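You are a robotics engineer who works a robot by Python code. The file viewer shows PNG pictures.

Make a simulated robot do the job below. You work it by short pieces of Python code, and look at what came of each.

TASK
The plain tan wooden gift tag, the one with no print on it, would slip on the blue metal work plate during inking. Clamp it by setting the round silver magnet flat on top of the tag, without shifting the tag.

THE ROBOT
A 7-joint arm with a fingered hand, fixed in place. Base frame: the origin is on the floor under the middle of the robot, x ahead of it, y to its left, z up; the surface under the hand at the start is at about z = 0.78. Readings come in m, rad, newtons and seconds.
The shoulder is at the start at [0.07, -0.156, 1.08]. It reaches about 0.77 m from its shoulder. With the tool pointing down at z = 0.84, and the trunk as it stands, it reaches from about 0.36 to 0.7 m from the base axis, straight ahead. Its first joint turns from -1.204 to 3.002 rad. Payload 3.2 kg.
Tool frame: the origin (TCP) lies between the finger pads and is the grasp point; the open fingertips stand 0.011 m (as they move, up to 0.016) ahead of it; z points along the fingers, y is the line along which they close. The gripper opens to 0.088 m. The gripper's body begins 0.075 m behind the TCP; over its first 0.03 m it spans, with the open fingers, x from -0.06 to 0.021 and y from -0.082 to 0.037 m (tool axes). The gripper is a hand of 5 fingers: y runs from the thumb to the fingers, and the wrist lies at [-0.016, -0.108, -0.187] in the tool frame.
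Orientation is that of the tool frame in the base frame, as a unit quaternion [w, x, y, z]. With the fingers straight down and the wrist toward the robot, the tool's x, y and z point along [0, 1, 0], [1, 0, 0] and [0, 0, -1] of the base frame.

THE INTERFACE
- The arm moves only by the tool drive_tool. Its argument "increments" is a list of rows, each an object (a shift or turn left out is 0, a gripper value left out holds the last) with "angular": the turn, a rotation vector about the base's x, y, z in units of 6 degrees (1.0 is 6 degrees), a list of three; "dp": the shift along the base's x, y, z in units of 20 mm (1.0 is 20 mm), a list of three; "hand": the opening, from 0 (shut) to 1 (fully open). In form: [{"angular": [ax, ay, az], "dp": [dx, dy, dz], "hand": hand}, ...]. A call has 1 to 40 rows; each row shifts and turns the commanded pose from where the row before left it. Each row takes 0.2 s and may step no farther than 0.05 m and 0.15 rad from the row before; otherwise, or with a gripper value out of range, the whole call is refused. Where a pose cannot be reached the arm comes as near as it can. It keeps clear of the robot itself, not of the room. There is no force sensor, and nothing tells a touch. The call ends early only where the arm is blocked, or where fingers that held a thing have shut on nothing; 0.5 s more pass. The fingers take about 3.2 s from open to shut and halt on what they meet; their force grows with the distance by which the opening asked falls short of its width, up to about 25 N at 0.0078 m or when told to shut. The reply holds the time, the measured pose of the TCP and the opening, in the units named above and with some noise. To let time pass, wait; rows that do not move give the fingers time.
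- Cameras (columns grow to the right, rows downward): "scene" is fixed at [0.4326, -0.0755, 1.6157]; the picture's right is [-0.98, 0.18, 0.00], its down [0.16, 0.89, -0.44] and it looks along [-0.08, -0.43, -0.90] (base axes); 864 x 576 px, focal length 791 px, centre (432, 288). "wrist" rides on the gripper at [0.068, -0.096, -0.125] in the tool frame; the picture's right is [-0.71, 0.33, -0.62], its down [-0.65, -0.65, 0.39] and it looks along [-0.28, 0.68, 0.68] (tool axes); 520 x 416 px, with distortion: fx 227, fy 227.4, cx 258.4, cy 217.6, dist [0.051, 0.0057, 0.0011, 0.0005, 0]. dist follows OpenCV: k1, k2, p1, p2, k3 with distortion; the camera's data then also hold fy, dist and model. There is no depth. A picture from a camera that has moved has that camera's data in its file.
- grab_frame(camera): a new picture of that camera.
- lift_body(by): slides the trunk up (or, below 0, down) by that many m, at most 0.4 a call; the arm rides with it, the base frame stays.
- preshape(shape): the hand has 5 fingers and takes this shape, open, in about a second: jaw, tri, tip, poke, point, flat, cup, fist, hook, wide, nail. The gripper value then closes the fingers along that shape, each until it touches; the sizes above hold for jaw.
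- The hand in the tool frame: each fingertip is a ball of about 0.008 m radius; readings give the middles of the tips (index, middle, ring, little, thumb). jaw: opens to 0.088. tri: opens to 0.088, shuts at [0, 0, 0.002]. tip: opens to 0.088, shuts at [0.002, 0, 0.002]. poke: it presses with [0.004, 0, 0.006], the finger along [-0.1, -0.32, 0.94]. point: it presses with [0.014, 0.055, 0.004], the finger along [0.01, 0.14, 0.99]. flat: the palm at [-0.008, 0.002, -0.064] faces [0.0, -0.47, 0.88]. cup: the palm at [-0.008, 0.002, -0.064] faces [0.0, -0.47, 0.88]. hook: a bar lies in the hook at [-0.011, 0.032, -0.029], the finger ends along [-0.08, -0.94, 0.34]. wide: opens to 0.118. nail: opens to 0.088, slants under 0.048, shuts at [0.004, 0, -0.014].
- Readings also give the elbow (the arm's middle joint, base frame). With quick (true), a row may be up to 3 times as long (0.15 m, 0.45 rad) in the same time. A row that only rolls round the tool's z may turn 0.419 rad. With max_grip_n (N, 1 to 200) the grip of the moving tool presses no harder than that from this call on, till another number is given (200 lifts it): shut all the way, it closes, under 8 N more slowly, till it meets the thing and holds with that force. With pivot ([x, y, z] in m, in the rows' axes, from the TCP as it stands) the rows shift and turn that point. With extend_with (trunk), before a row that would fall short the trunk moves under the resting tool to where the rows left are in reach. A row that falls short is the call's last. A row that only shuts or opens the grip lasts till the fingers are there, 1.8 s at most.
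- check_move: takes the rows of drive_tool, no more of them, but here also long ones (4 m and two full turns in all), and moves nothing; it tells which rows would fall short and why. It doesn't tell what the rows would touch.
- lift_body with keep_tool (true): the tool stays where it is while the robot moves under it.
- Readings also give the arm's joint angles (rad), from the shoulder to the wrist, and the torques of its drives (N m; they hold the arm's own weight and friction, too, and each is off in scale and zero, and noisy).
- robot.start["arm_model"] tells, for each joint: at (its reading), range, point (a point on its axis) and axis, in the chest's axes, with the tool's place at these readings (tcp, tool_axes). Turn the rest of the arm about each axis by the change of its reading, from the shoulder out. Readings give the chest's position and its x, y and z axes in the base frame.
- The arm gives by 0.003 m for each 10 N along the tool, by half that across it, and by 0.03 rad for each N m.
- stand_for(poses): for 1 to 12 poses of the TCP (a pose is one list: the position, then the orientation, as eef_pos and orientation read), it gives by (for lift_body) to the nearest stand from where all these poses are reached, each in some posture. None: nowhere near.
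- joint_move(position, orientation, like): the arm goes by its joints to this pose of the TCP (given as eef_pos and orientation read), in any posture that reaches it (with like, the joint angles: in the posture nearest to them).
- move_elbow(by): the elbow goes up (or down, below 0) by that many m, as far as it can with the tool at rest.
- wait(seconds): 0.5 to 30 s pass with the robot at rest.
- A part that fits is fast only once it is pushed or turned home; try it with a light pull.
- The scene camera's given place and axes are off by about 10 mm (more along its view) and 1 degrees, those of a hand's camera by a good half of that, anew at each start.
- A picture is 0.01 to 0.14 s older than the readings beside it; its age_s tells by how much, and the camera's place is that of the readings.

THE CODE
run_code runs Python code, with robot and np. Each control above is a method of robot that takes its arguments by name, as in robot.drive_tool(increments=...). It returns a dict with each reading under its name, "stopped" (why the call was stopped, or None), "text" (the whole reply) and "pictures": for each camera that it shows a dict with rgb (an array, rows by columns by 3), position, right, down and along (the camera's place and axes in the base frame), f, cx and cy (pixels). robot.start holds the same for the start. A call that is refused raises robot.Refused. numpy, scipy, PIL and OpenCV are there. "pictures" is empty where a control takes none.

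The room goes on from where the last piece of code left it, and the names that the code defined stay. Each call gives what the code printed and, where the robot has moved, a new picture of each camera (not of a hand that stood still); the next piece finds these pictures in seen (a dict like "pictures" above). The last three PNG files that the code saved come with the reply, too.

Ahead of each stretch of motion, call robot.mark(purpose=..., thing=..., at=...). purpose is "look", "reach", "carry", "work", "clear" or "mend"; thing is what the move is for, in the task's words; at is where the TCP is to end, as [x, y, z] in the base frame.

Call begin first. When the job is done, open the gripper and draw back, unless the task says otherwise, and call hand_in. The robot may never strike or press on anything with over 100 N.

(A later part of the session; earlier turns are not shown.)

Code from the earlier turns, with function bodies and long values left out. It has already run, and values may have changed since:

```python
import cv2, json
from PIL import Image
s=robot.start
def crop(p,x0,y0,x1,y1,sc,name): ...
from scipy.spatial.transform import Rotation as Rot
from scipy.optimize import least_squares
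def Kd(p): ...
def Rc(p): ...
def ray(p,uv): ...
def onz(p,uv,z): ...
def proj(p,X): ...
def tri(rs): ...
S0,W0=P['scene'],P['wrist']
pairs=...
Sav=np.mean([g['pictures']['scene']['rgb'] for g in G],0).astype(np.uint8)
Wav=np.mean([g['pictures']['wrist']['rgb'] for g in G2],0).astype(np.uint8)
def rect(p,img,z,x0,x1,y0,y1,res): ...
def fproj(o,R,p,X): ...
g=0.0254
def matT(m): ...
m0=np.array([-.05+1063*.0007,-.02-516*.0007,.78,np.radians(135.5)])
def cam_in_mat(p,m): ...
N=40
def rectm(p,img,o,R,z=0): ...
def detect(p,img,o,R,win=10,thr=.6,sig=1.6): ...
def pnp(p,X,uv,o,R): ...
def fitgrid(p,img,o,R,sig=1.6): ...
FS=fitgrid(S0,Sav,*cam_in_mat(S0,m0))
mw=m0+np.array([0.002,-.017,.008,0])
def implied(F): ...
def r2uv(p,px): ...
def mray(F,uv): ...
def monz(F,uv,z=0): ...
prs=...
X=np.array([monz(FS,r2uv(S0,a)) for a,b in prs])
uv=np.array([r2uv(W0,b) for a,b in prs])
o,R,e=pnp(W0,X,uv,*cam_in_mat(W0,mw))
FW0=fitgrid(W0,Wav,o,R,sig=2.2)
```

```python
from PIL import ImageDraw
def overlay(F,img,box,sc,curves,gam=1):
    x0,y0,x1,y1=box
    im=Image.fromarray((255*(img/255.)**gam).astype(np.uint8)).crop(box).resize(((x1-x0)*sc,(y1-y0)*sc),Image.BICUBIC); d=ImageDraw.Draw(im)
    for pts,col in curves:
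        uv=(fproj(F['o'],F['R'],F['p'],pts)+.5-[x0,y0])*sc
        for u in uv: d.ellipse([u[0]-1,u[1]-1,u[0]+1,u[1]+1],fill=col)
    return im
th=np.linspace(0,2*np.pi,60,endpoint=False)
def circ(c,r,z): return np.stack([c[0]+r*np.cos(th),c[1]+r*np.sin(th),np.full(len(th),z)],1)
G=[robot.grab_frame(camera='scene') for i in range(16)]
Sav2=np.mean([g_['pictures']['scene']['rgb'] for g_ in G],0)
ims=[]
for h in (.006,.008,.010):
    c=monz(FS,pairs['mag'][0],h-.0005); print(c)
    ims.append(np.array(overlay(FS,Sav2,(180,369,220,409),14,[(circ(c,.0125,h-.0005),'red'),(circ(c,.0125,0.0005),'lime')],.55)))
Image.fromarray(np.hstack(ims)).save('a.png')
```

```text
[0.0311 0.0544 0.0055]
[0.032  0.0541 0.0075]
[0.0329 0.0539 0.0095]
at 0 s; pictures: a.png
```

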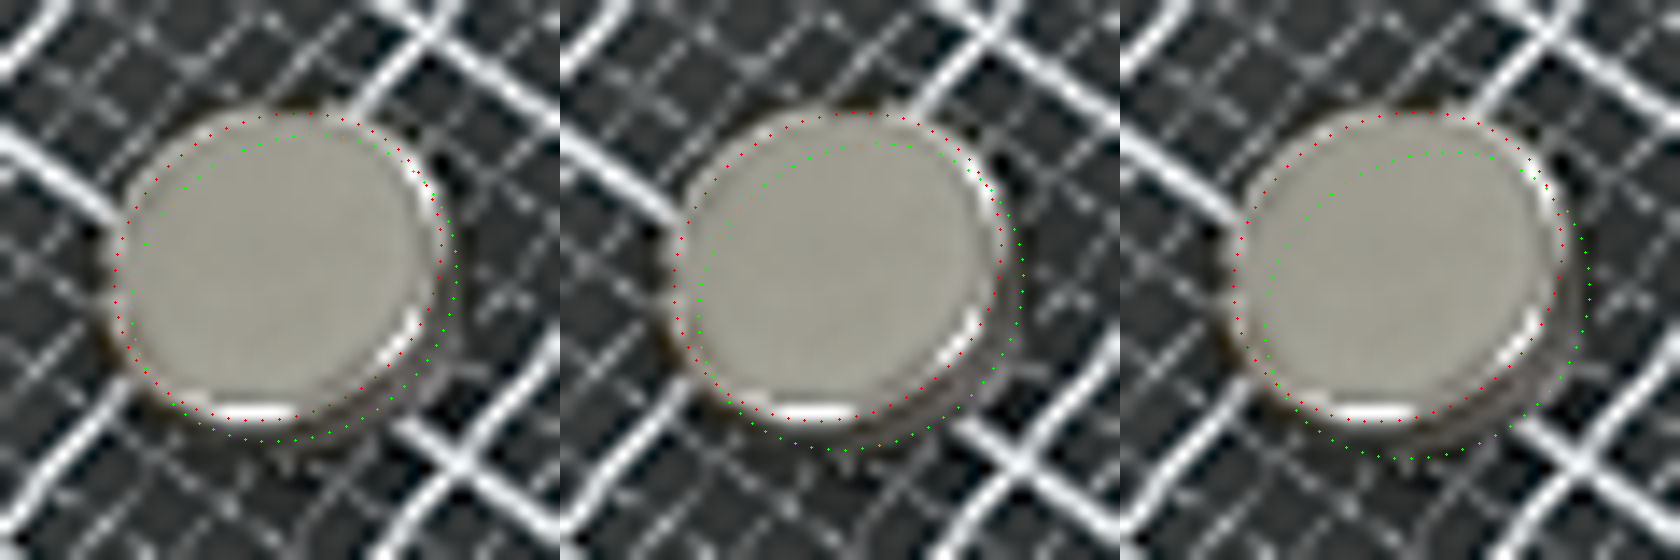

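```python
def Rq(q): return Rot.from_quat([q[1],q[2],q[3],q[0]]).as_matrix()
FW0['tcp']=np.array(s['eef_pos']); FW0['Rt']=Rq(s['orientation'])
WF=[FW0]
def bundle(WF,sprior=.03,zprior=(.783,.006)):
    def f(q):
        Rm,t=matT(q[:4]); sc=q[4]; r=[]
        r+=list((t+sc*Rm@FS['o']-S0['position'])/.011)
        r+=list(Rot.from_matrix(Rm@FS['R']@Rc(S0).T).as_rotvec()/.015)
        for F in WF:
            p=F['p']
            r+=list((t+sc*Rm@F['o']-(p['position']+F['Rt']@q[5:8]))/.0006)
            r+=list(Rot.from_matrix(Rm@F['R']@(Rc(p)@Rot.from_rotvec(q[8:11]).as_matrix()).T).as_rotvec()/.002)
        r+=list(q[5:8]/.005)+list(q[8:11]/.008)+[(sc-1)/sprior,(q[2]-zprior[0])/zprior[1]]
        return np.array(r)
    r=least_squares(f,np.r_[m0,1,np.zeros(6)],x_scale=.01)
    print('q',r.x,'\nsd',np.sqrt(np.diag(np.linalg.inv(r.jac.T@r.jac))),'cost',2*r.cost)
    return r.x
def m2b(q,X):
    Rm,t=matT(q[:4]); return t+q[4]*np.array(X)@Rm.T
def b2m(q,X):
    Rm,t=matT(q[:4]); return (np.array(X)-t)@Rm/q[4]
q=bundle(WF)
magm=np.array([.0327,.0539,0]); tagm=np.array([.2255,.2905,.005])
print(m2b(q,magm),m2b(q,tagm))
def Rdown(yaw): return Rot.from_euler('z',yaw,degrees=True).as_matrix()@np.array([[0,1,0],[1,0,0],[0,0,-1.]]).T
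p0=np.array(s['eef_pos'])
for y1,y2 in((0,0),(-10,-30),(-10,-45)):
    pts=[p0,np.r_[m2b(q,magm)[:2],.86],np.r_[m2b(q,magm)[:2],.80],np.r_[m2b(q,magm)[:2],.87],np.r_[m2b(q,tagm)[:2],.87],np.r_[m2b(q,tagm)[:2],.805]]
    ys=[0,y1,y1,y1,y2,y2]
    rows=[{'dp':list((pts[i+1]-pts[i])/.02),'angular':[0,0,(ys[i+1]-ys[i])/6]} for i in range(5)]
    print(y1,y2,robot.check_move(increments=rows)['text'])
```

```text
q [ 0.6832 -0.3949  0.7852  2.3543  1.0142  0.0011 -0.0001  0.0023 -0.0023
 -0.0084 -0.002 ] 
sd [0.0073 0.0059 0.005  0.0071 0.0121 0.0046 0.0046 0.0038 0.0046 0.0032
 0.0049] cost 3.398835721976983
[ 0.6211 -0.41    0.7852] [ 0.3131 -0.4409  0.7902]
0 0 every row is in reach
fingertips at the last pose, as now bent (base frame): [[0.362, -0.43, 0.807], [0.364, -0.449, 0.803], [0.363, -0.467, 0.807], [0.359, -0.484, 0.826], [0.259, -0.439, 0.804]]
-10 -30 every row is in reach
fingertips at the last pose, as now bent (base frame): [[0.36, -0.457, 0.807], [0.352, -0.474, 0.803], [0.343, -0.489, 0.807], [0.331, -0.502, 0.826], [0.267, -0.413, 0.804]]
-10 -45 every row is in reach
fingertips at the last pose, as now bent (base frame): [[0.354, -0.468, 0.807], [0.342, -0.483, 0.803], [0.329, -0.495, 0.807], [0.314, -0.505, 0.826], [0.275, -0.402, 0.804]]
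at 0 s; pictures: scene, wrist
```

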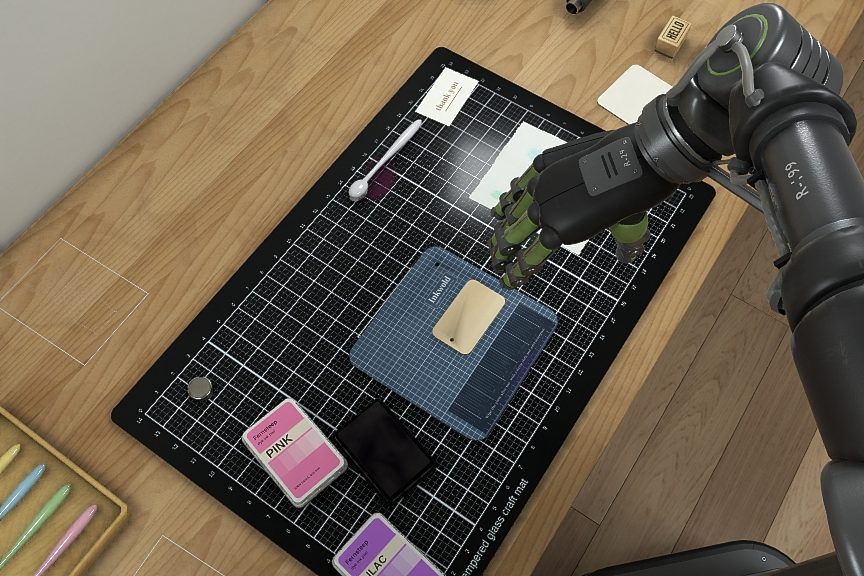

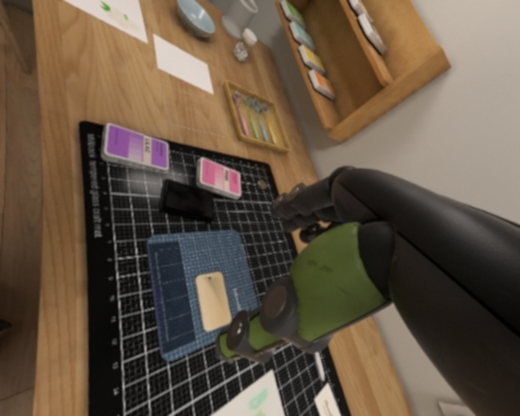

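```python
cmd=p0.copy(); cyaw=0.; chand=1.
def ease(t): return t*t*(3-2*t)
def go(to,n,yaw=None,hand=None,via=None,**kw):
    global cmd,cyaw,chand,last
    to=np.array(to,float); yaw=cyaw if yaw is None else yaw
    ts=ease(np.linspace(0,1,n+1)); cp=[cmd]+[np.array(v,float) for v in (via or [])]+[to]
    def bez(t):
        c=cp
        while len(c)>1: c=[a*(1-t)+b*t for a,b in zip(c,c[1:])]
        return c[0]
    rows=[]
    for a,b in zip(ts,ts[1:]):
        r={'dp':[float(x) for x in (bez(b)-bez(a))/.02],'angular':[0,0,float((yaw-cyaw)*(b-a)/6)]}
        if hand is not None: r['hand']=float(hand)
        rows.append(r)
    last=robot.drive_tool(increments=rows,**kw)
    cmd=to; cyaw=yaw
    if hand is not None: chand=hand
    print(last['text']); return last
robot.mark(purpose='reach',thing='round silver magnet',at=[0.621,-0.412,0.80])
r=robot.preshape(shape='tip'); print(r['text'])
r=go([.620,-.412,.85],14,yaw=-10,hand=.5,via=[[.58,-.407,.97]])
```

```text
clock: 0.9
eef_pos: [0.2644, -0.3697, 1.0322]
orientation: [-0.001, 0.707, 0.707, 0.0]
opening: 0.088
shape: tip
fingertips: [[0.0006, 0.0495, -0.0018], [-0.0107, 0.0, -0.0354], [-0.0277, -0.0048, -0.0438], [-0.0426, -0.0076, -0.0452], [0.0003, -0.0533, 0.0013]]
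joint angles: [2.515, -0.375, -1.618, 2.293, -1.883, 1.504, 1.227]
joint torques: [3.97, -2.43, -3.48, -5.25, 0.77, 0.25, -0.01]
elbow: [0.2123, -0.0905, 1.2772]
trunk travel left (down, up): [-0.705, 0.135]
chest position: [-0.001, -0.0006, 1.0795]
chest axes: [[1.0, 0.0, -0.0001], [0.0, 1.0, 0.0013], [0.0001, -0.0013, 1.0]]
clock: 5.3
eef_pos: [0.6183, -0.4106, 0.8509]
orientation: [-0.001, 0.766, 0.643, -0.002]
opening: 0.0434
shape: tip
fingertips: [[0.0012, 0.0299, 0.0015], [-0.0103, -0.0012, -0.0405], [-0.0279, -0.0034, -0.047], [-0.0416, -0.0069, -0.0528], [-0.0006, -0.0298, 0.0031]]
joint angles: [1.852, 0.07, -0.944, 1.028, -1.593, 0.785, 2.091]
joint torques: [10.98, -1.39, -4.5, -4.61, 0.44, -0.17, 0.07]
elbow: [0.3121, -0.1943, 1.1309]
joints allow a turn about the tool's z of: [0.524, -0.524]
trunk travel left (down, up): [-0.705, 0.135]
chest position: [0.0023, -0.0011, 1.0787]
chest axes: [[1.0, 0.0, -0.001], [0.0, 1.0, 0.0014], [0.001, -0.0014, 1.0]]
at 5 s; pictures: scene, wrist
```

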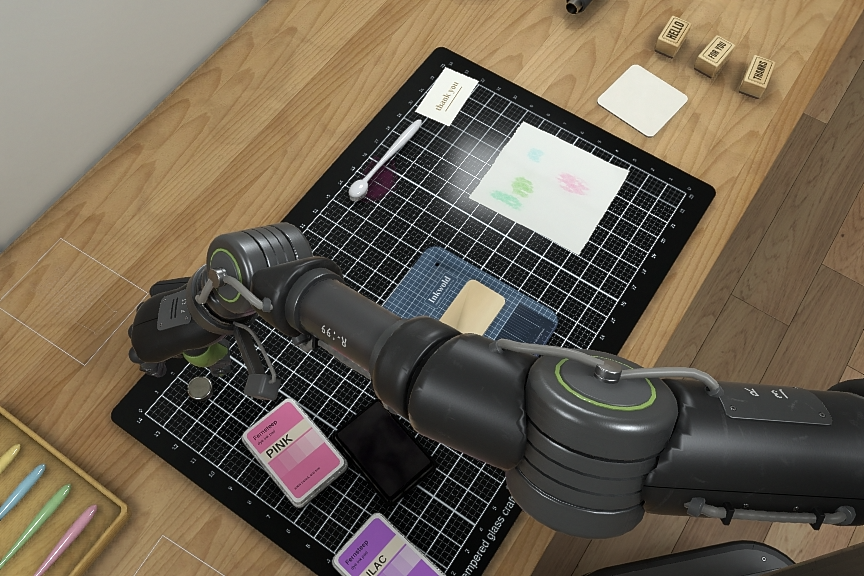

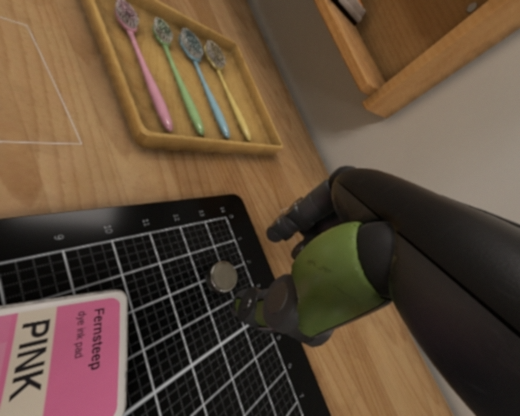

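```python
def grab(c,n=5):
    G=[robot.grab_frame(camera=c)['pictures'][c] for i in range(n)]
    return G[-1],np.mean([x['rgb'] for x in G],0).astype(np.uint8)
def wristfit(q,r):
    p,img=grab('wrist'); Rt=Rq(r['orientation']); Rm,t=matT(q[:4])
    o=b2m(q,p['position']+Rt@q[5:8]); R=Rm.T@Rc(p)@Rot.from_rotvec(q[8:11]).as_matrix()
    F=fitgrid(p,img,o,R,sig=1.8); F['Rt']=Rt; F['tcp']=np.array(r['eef_pos']); F['tips']=np.array(r['fingertips'])
    print('pred',o,'fit',F['o'],'cam in tool',Rt.T@(p['position']-F['tcp']))
    return F
FW1=wristfit(q,last); _,S1=grab('scene')
print(implied(FW1))
WF=[FW0,FW1]; q=bundle(WF); q_=bundle(WF,zprior=(.783,.05))
print(m2b(q,magm),m2b(q,tagm))
def ball(F,c,r=.008):
    v=c-F['o']; v/=np.linalg.norm(v); a=np.cross(v,[0,0,1]); a/=np.linalg.norm(a); b=np.cross(v,a)
    return c+r*(np.outer(np.cos(th),a)+np.outer(np.sin(th),b))
def show(F,Simg,q,wbox,sbox,extra=None,ws=6,ss=8):
    tips=b2m(q,F['tcp']+F['tips']@F['Rt'].T)[[0,4]]; print('tips mat',tips,tips.mean(0))
    ex=extra if extra is not None else [(circ(magm,.0127,.0095),'red'),(circ(magm,.0127,0),'lime')]
    overlay(F,F['img'],wbox,ws,ex+[(ball(F,t),'cyan') for t in tips],.6).save('a.png')
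    overlay(FS,Simg,sbox,ss,ex+[(ball(FS,t),'cyan') for t in tips],.6).save('b.png')
show(FW1,S1,q,(180,190,340,350),(120,310,250,420))
Image.fromarray(rectm(FW1['p'],FW1['img'],FW1['o'],FW1['R'])[:500][::-1]).save('c.png')
```

```text
14 14 0.10155001415297513
pred [0.1497 0.0533 0.1865] fit [0.145  0.0522 0.1823] cam in tool [ 0.0685 -0.0945 -0.1254]
(array([ 0.6769, -0.3938,  0.7947]), array([134.5443,  -0.0978,  -0.1444]), array([0.145 , 0.0522, 0.1823]))
q [ 0.6785 -0.3936  0.7897  2.359   0.9995 -0.0014  0.0019  0.0039  0.0031
 -0.0085 -0.0057] 
sd [0.0043 0.0042 0.0037 0.0028 0.0025 0.0042 0.0043 0.0036 0.0022 0.0017
 0.0023] cost 15.3902136044303
q [ 0.6784 -0.394   0.7936  2.359   0.999  -0.0018  0.0019  0.0001  0.0031
 -0.0086 -0.0057] 
sd [0.0043 0.0042 0.0046 0.0028 0.0026 0.0042 0.0043 0.0045 0.0022 0.0017
 0.0023] cost 13.462668428354698
[ 0.6174 -0.4087  0.7897] [ 0.314  -0.4405  0.7947]
tips mat [[0.0068 0.0365 0.0596]
 [0.0548 0.0721 0.0583]] [0.0308 0.0543 0.059 ]
at 5 s; pictures: a.png, b.png, c.png
```

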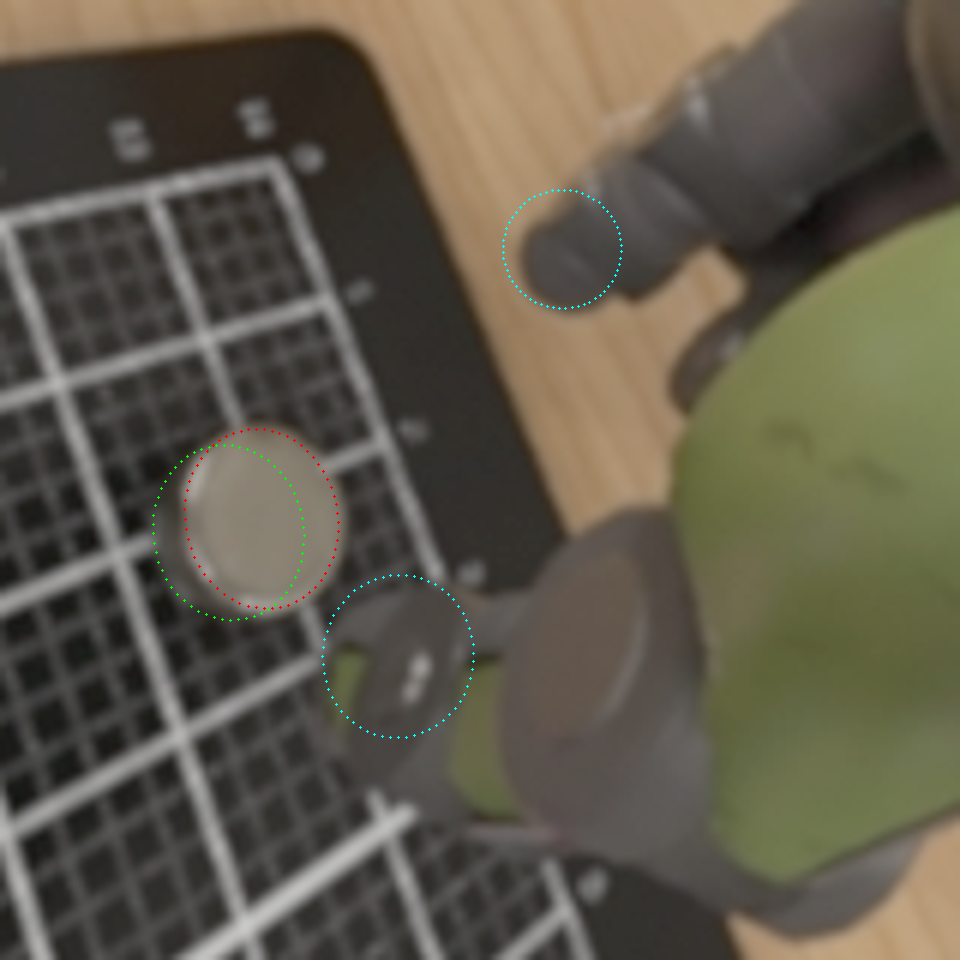

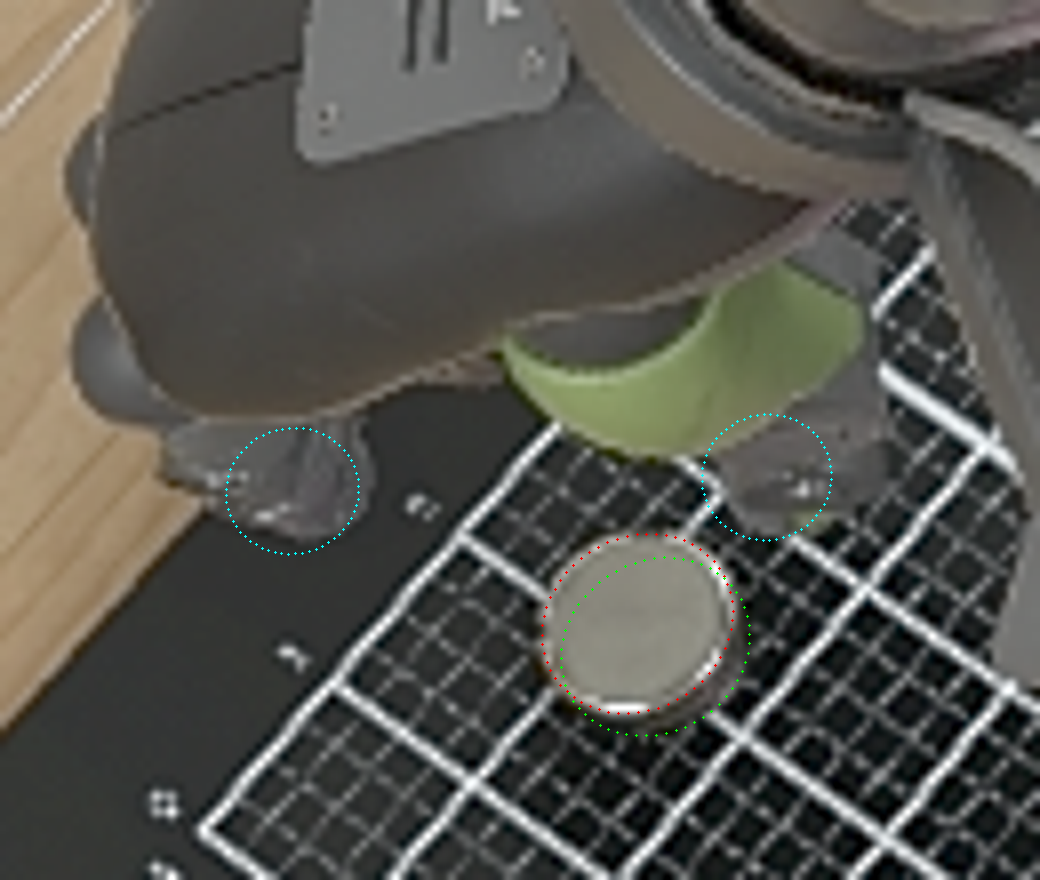

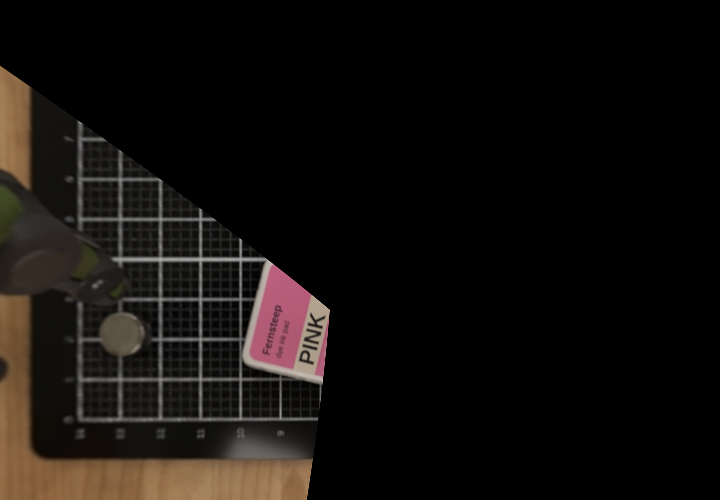

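```python
crop((255*(FW1['img']/255.)**.5).astype(np.uint8),195,205,315,335,8,'a.png')
crop((255*(S1/255.)**.5).astype(np.uint8),130,335,290,410,9,'b.png')
print(tri([mray(FW1,(180+572/6-.5,190+268/6-.5)),mray(FS,(120+318/8-.5,310+475/8-.5))]))
print(tri([mray(FW1,(180+264/6-.5,190+519/6-.5)),mray(FS,pairs['mag'][0])]))
print(fproj(FS['o'],FS['R'],S0,FW1['o']))
print(FW1['p']['position'],seen['wrist']['position'],last['pictures']['wrist']['position'] if last['pictures'] else None)
print(Rq(s['orientation']).T@(W0['position']-np.array(s['eef_pos'])))
print(robot.grab_frame(camera='wrist')['text'])
```

```text
(array([0.0092, 0.0396, 0.0621]), [np.float64(2.967690054982591e-05), np.float64(2.9676900549830272e-05)])
(array([0.0324, 0.0541, 0.0086]), [np.float64(0.0001138118307779263), np.float64(0.00011381183077791666)])
[[246.1488 392.2805]]
[ 0.5377 -0.3266  0.9766] [ 0.5377 -0.3266  0.9766] None
[ 0.0682 -0.0962 -0.1236]
taken
at 5 s; pictures: a.png, b.png
```

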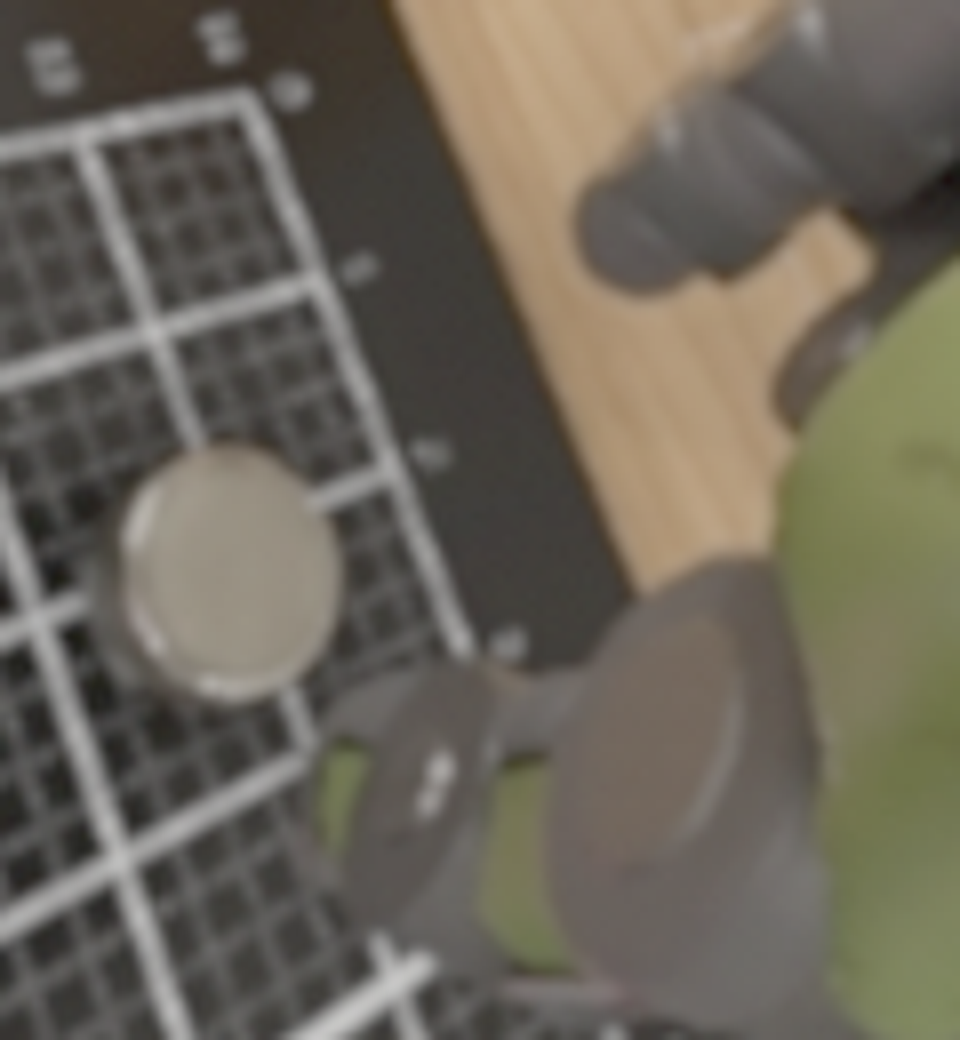

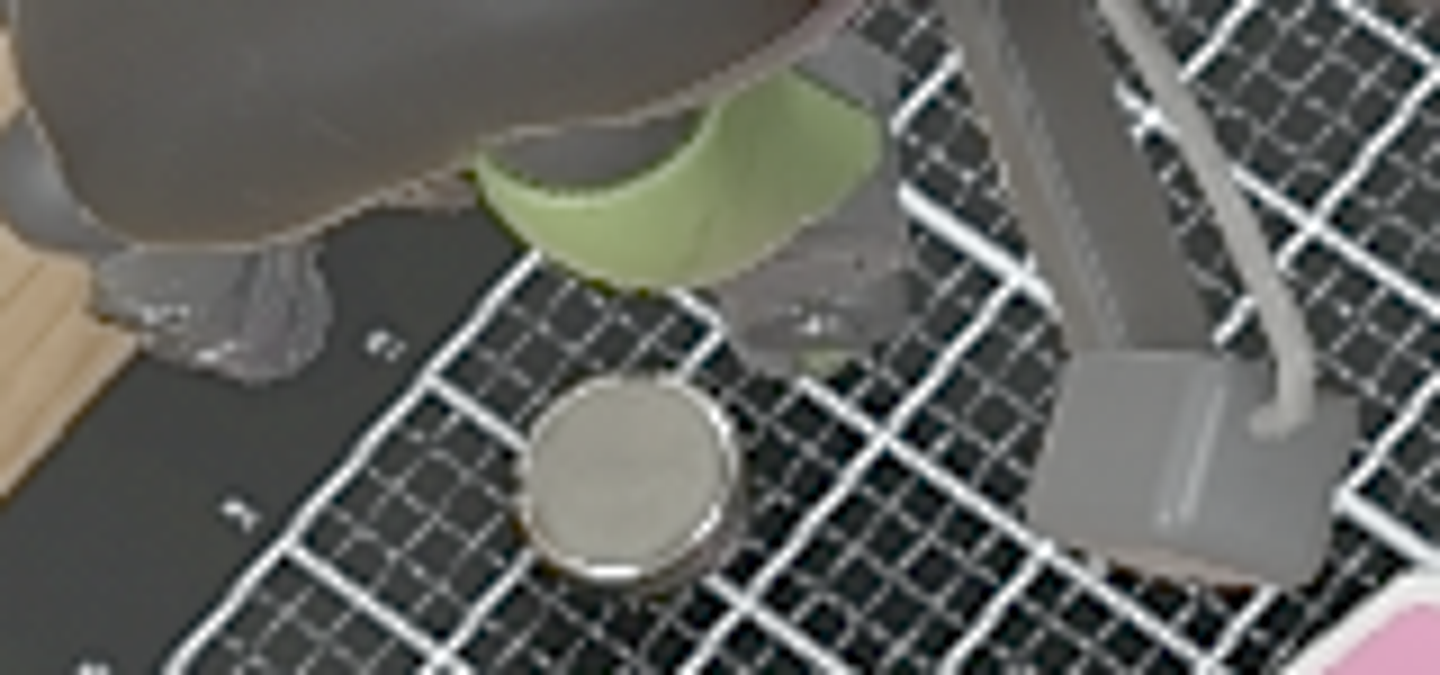

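```python
magm=np.array([.0325,.054,0])
robot.mark(purpose='reach',thing='round silver magnet',at=[0.622,-0.4106,0.80])
r=go([.622,-.4106,.805],7,hand=.45)
FW2=wristfit(q,last); _,S2=grab('scene')
print(implied(FW2))
WF=[FW0,FW1,FW2]; q=bundle(WF,sprior=.001)
show(FW2,S2,q,(190,190,330,350),(130,330,260,430))
crop((255*(FW2['img']/255.)**.5).astype(np.uint8),195,205,315,335,8,'c.png')
```

```text
clock: 6.9
eef_pos: [0.6209, -0.4093, 0.8081]
orientation: [-0.001, 0.766, 0.643, -0.002]
opening: 0.0403
shape: tip
fingertips: [[0.0011, 0.0269, 0.0017], [-0.0103, -0.0012, -0.0405], [-0.0279, -0.0034, -0.047], [-0.0416, -0.0069, -0.0528], [0.0002, -0.0283, 0.0021]]
joint angles: [1.758, 0.103, -0.894, 0.972, -1.541, 0.721, 2.053]
joint torques: [11.12, -1.41, -3.8, -4.02, 0.58, -0.26, -0.05]
elbow: [0.3136, -0.2036, 1.1084]
joints allow a turn about the tool's z of: [0.524, -0.349]
trunk travel left (down, up): [-0.705, 0.135]
chest position: [0.0025, -0.0012, 1.0787]
chest axes: [[1.0, 0.0, -0.0012], [0.0, 1.0, 0.0015], [0.0012, -0.0015, 1.0]]
10 10 0.10442044111995939
pred [0.1442 0.0503 0.1392] fit [0.1444 0.0496 0.138 ] cam in tool [ 0.0678 -0.0954 -0.1243]
(array([ 0.6769, -0.3939,  0.7957]), array([134.7119,  -0.3483,  -0.1083]), array([0.1444, 0.0496, 0.138 ]))
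q [ 0.6783 -0.3932  0.7899  2.3582  0.9996 -0.0006  0.0018  0.0041  0.0018
 -0.008  -0.0054] 
sd [0.0042 0.0034 0.0036 0.0027 0.0009 0.0033 0.0043 0.0036 0.002  0.0015
 0.0021] cost 20.528491461471177
tips mat [[0.0079 0.0356 0.0164]
 [0.0526 0.068  0.0163]] [0.0303 0.0518 0.0164]
at 7 s; pictures: scene, wrist, a.png, b.png, c.png
```

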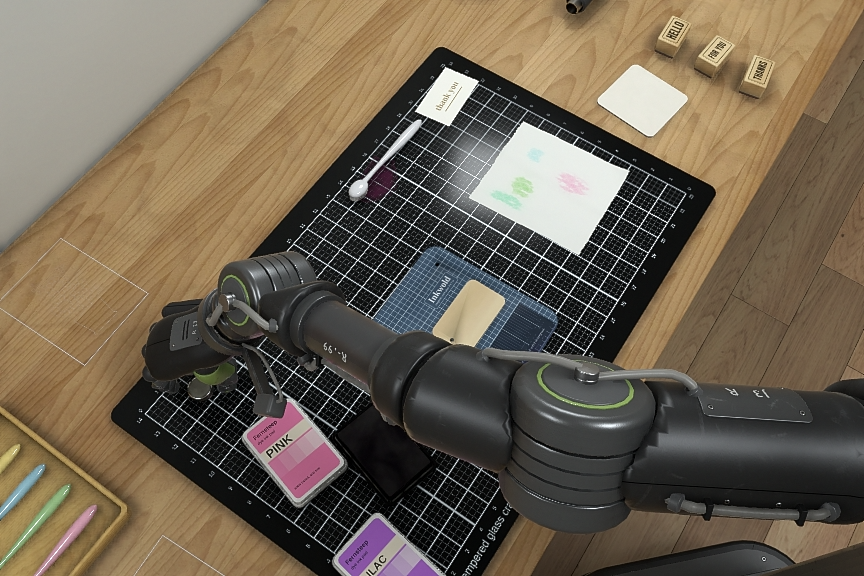

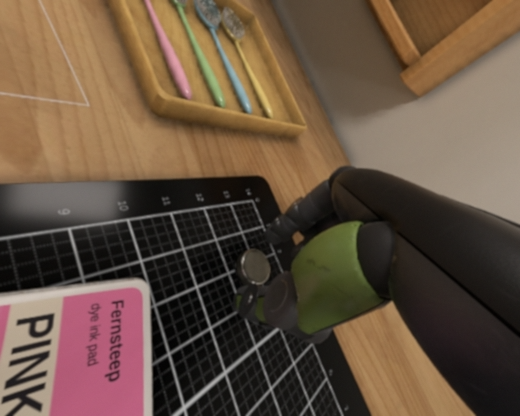

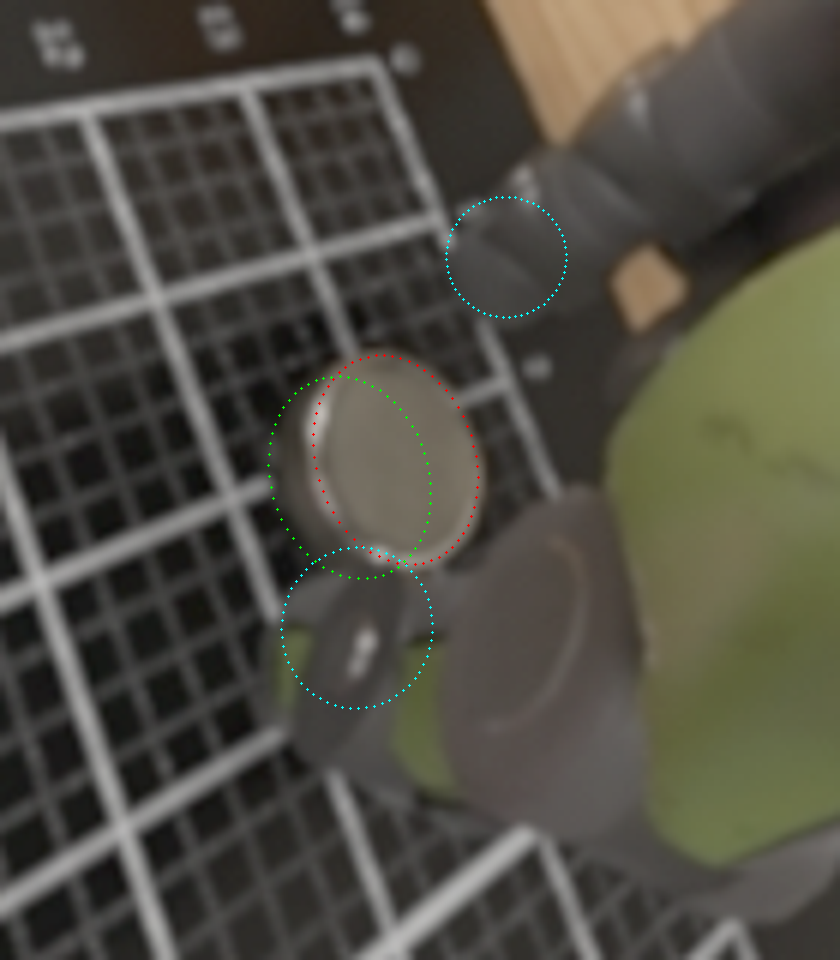

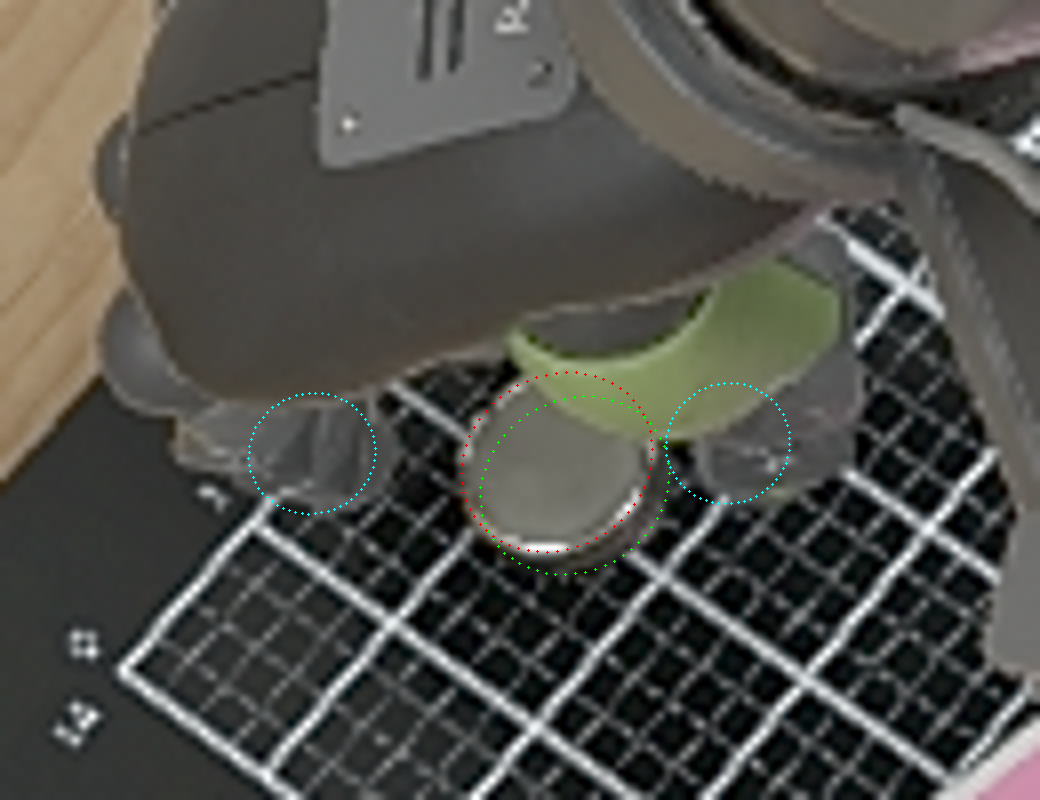

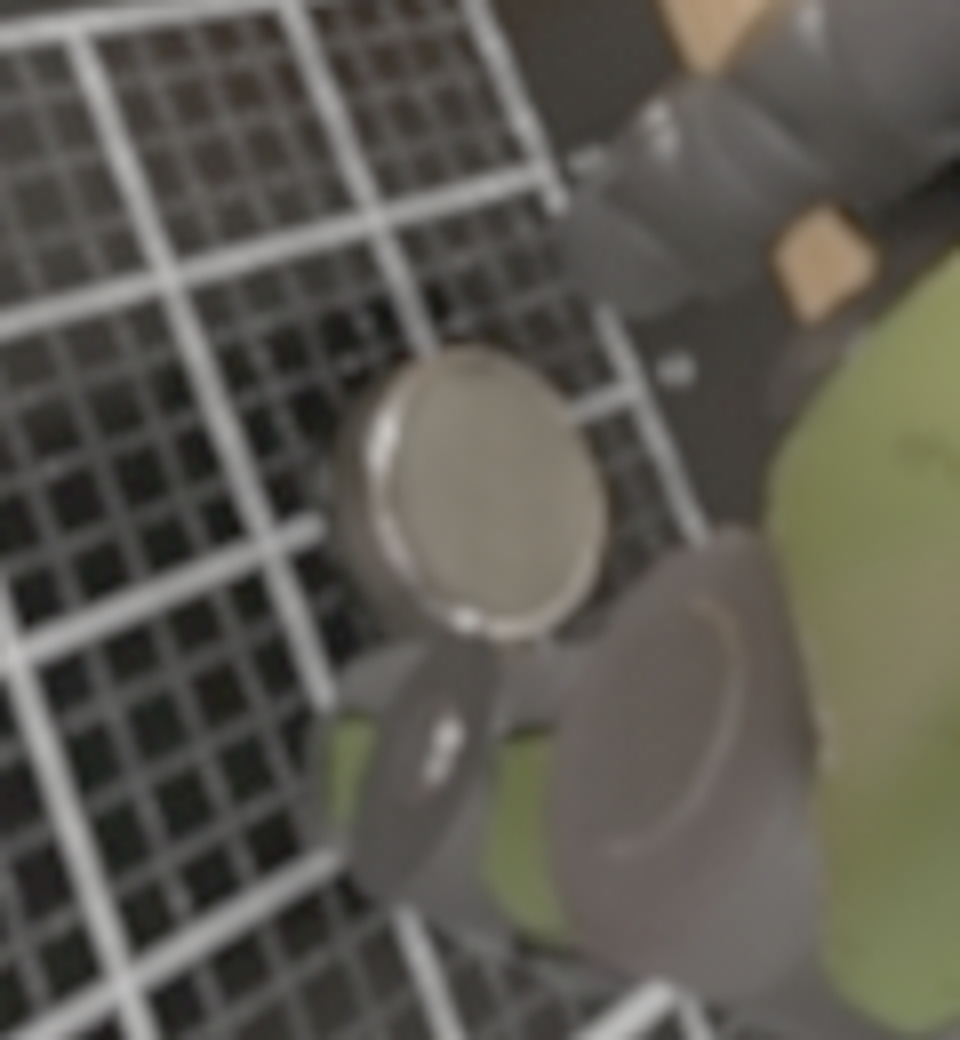

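```python
print(tri([mray(FW2,(195+625/8-.5,205+255/8-.5)),mray(FS,(130+338/8-.5,330+452/8-.5))]))
r=go([.622,-.4106,.797],3)
FW3=wristfit(q,last); _,S3=grab('scene')
print(implied(FW3),FW3['o']-FW2['o'],FW3['p']['position']-FW2['p']['position'])
show(FW3,S3,q,(190,190,330,350),(130,330,260,430))
crop((255*(FW3['img']/255.)**.5).astype(np.uint8),195,205,315,335,8,'c.png')
```

```text
(array([0.0099, 0.0381, 0.0152]), [np.float64(0.0002192498213581172), np.float64(0.00021924982135812136)])
clock: 7.9
eef_pos: [0.6226, -0.4085, 0.7983]
orientation: [-0.001, 0.766, 0.643, -0.002]
opening: 0.0403
shape: tip
fingertips: [[0.0011, 0.0269, 0.0017], [-0.0103, -0.0012, -0.0405], [-0.0279, -0.0034, -0.047], [-0.0416, -0.0069, -0.0528], [0.0002, -0.0283, 0.0021]]
joint angles: [1.74, 0.108, -0.885, 0.962, -1.531, 0.709, 2.046]
joint torques: [11.24, -0.68, -3.8, -4.3, 0.55, -0.24, -0.02]
elbow: [0.3171, -0.2021, 1.105]
joints allow a turn about the tool's z of: [0.524, -0.349]
trunk travel left (down, up): [-0.705, 0.135]
chest position: [0.0025, -0.0013, 1.0787]
chest axes: [[1.0, 0.0, -0.0012], [0.0, 1.0, 0.0016], [0.0012, -0.0016, 1.0]]
10 10 0.1134598309630209
pred [0.1454 0.0481 0.1299] fit [0.1449 0.0486 0.1298] cam in tool [ 0.0688 -0.0967 -0.1252]
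(array([ 0.6768, -0.3928,  0.7947]), array([134.7032,  -0.238 ,  -0.0901]), array([0.1449, 0.0486, 0.1298])) [ 0.0005 -0.001  -0.0082] [ 0.0006  0.0021 -0.0089]
tips mat [[0.0072 0.0339 0.0066]
 [0.052  0.0662 0.0065]] [0.0296 0.05   0.0066]
at 8 s; pictures: scene, wrist, a.png, b.png, c.png
```

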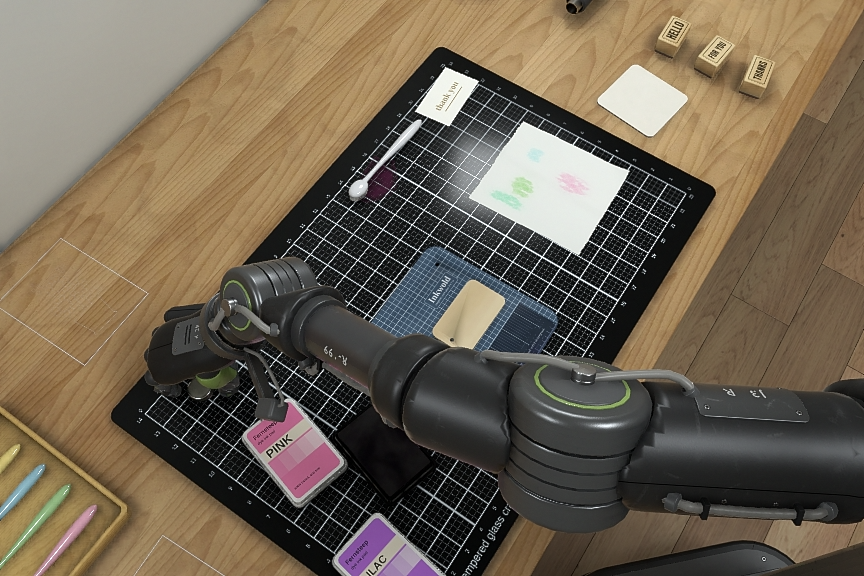

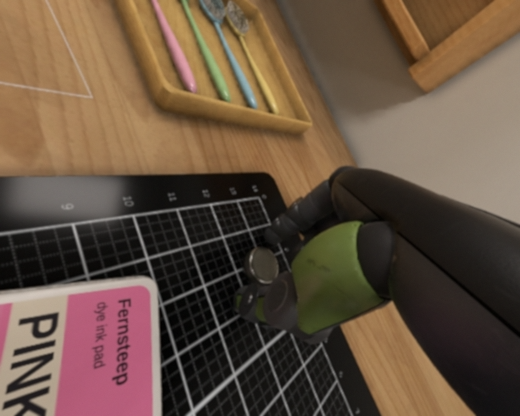

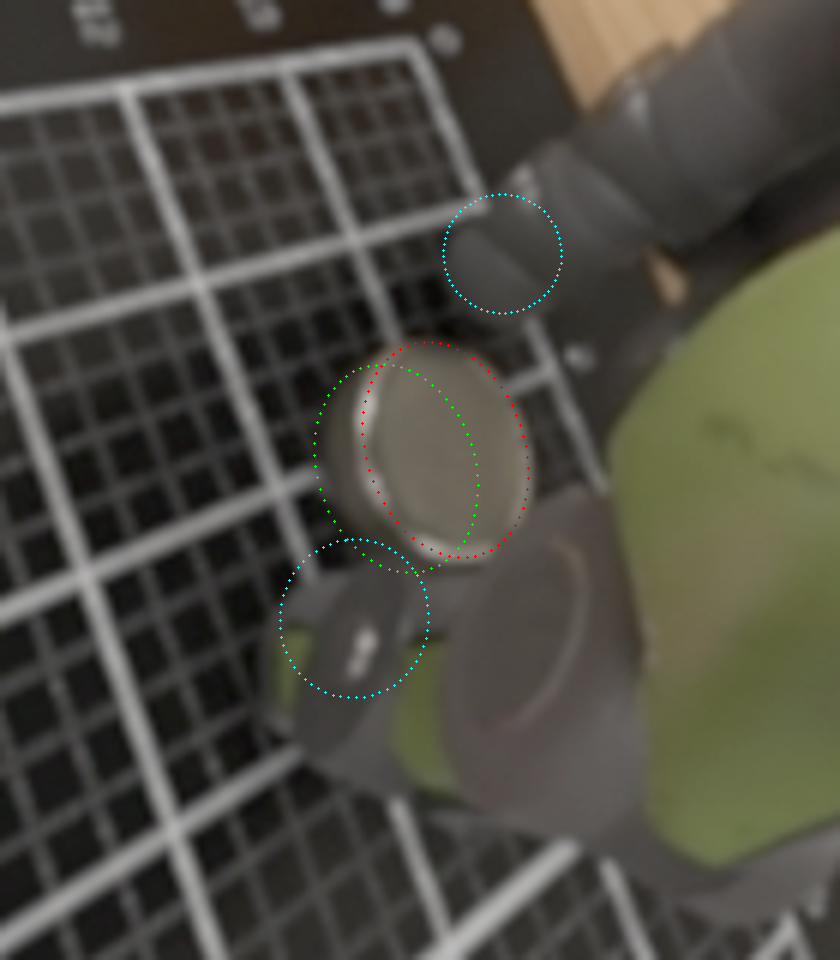

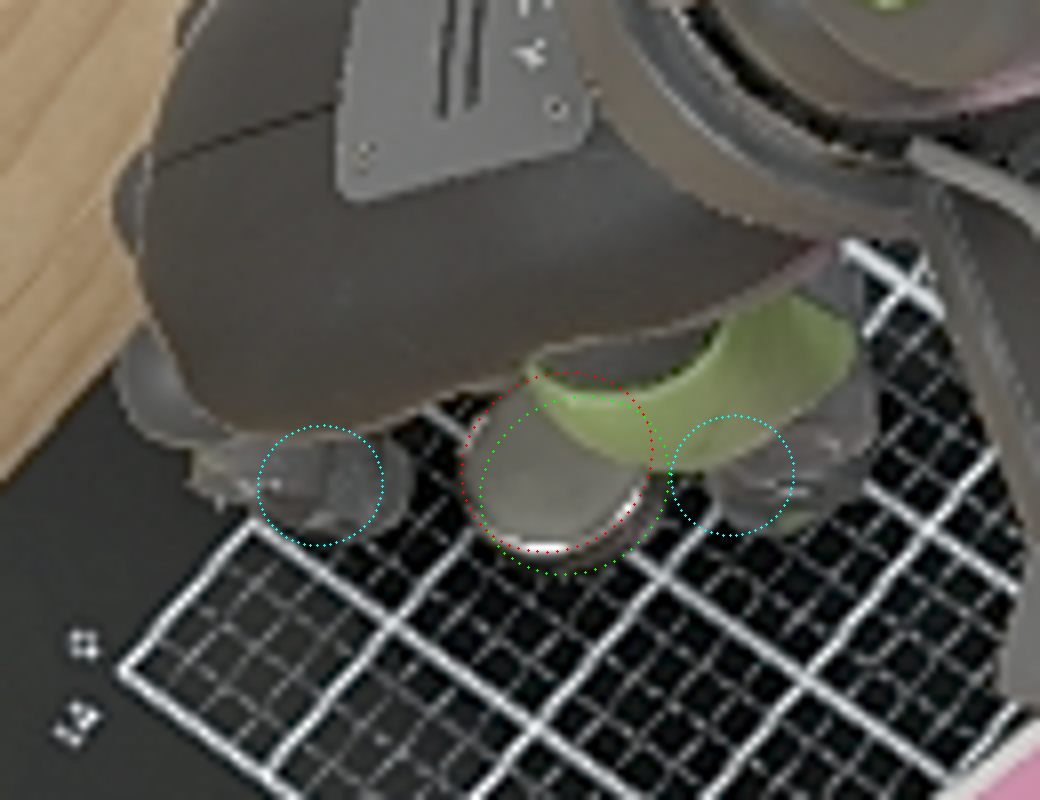

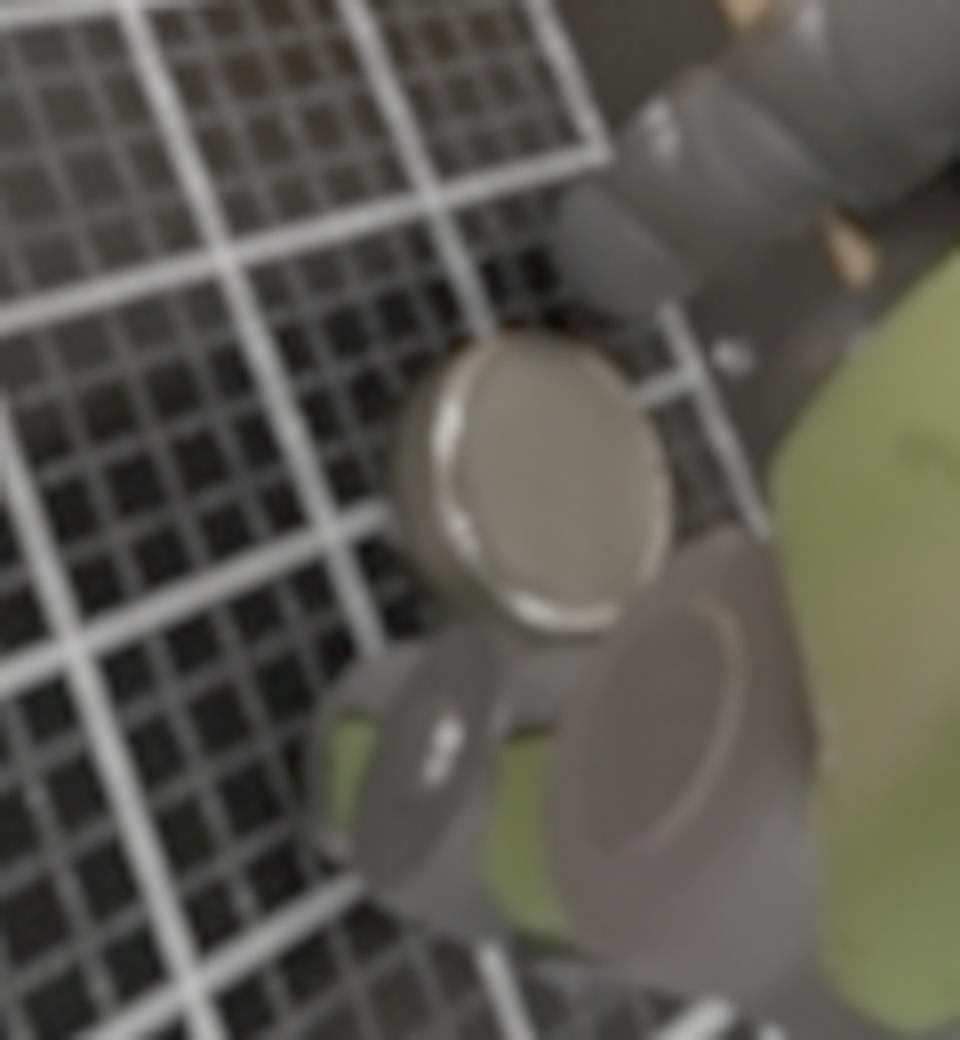

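```python
last=robot.drive_tool(increments=[{'dp':[0,-.04,0],'hand':.38},{'hand':0.0},{'hand':0.0}],max_grip_n=12); cmd=cmd+[0,-.0008,0]; chand=0
print(last['text'])
FW4=wristfit(q,last); _,S4=grab('scene')
show(FW4,S4,q,(190,190,330,350),(130,330,260,430))
crop((255*(FW4['img']/255.)**.5).astype(np.uint8),195,205,315,335,8,'c.png')
```

```text
clock: 9.8
eef_pos: [0.6209, -0.4095, 0.7995]
orientation: [-0.001, 0.766, 0.643, -0.002]
opening: 0.0192
shape: tip
fingertips: [[0.0022, 0.018, 0.0019], [-0.0107, 0.0005, -0.0469], [-0.0284, -0.004, -0.0533], [-0.0428, -0.0072, -0.0574], [0.0003, -0.0176, 0.002]]
joint angles: [1.738, 0.112, -0.888, 0.953, -1.534, 0.712, 2.049]
joint torques: [10.06, -0.9, -3.51, -3.44, 0.17, -0.09, -0.02]
elbow: [0.3106, -0.2063, 1.1032]
joints allow a turn about the tool's z of: [0.524, -0.349]
trunk travel left (down, up): [-0.705, 0.135]
chest position: [0.0019, -0.0009, 1.0788]
chest axes: [[1.0, 0.0, -0.0006], [0.0, 1.0, 0.0012], [0.0006, -0.0012, 1.0]]
11 11 0.10873721988406203
pred [0.1448 0.0488 0.1315] fit [0.1443 0.0495 0.1309] cam in tool [ 0.0692 -0.0952 -0.1256]
tips mat [[0.0157 0.04   0.0077]
 [0.0438 0.0619 0.0077]] [0.0297 0.0509 0.0077]
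at 10 s; pictures: scene, wrist, a.png, b.png, c.png
```

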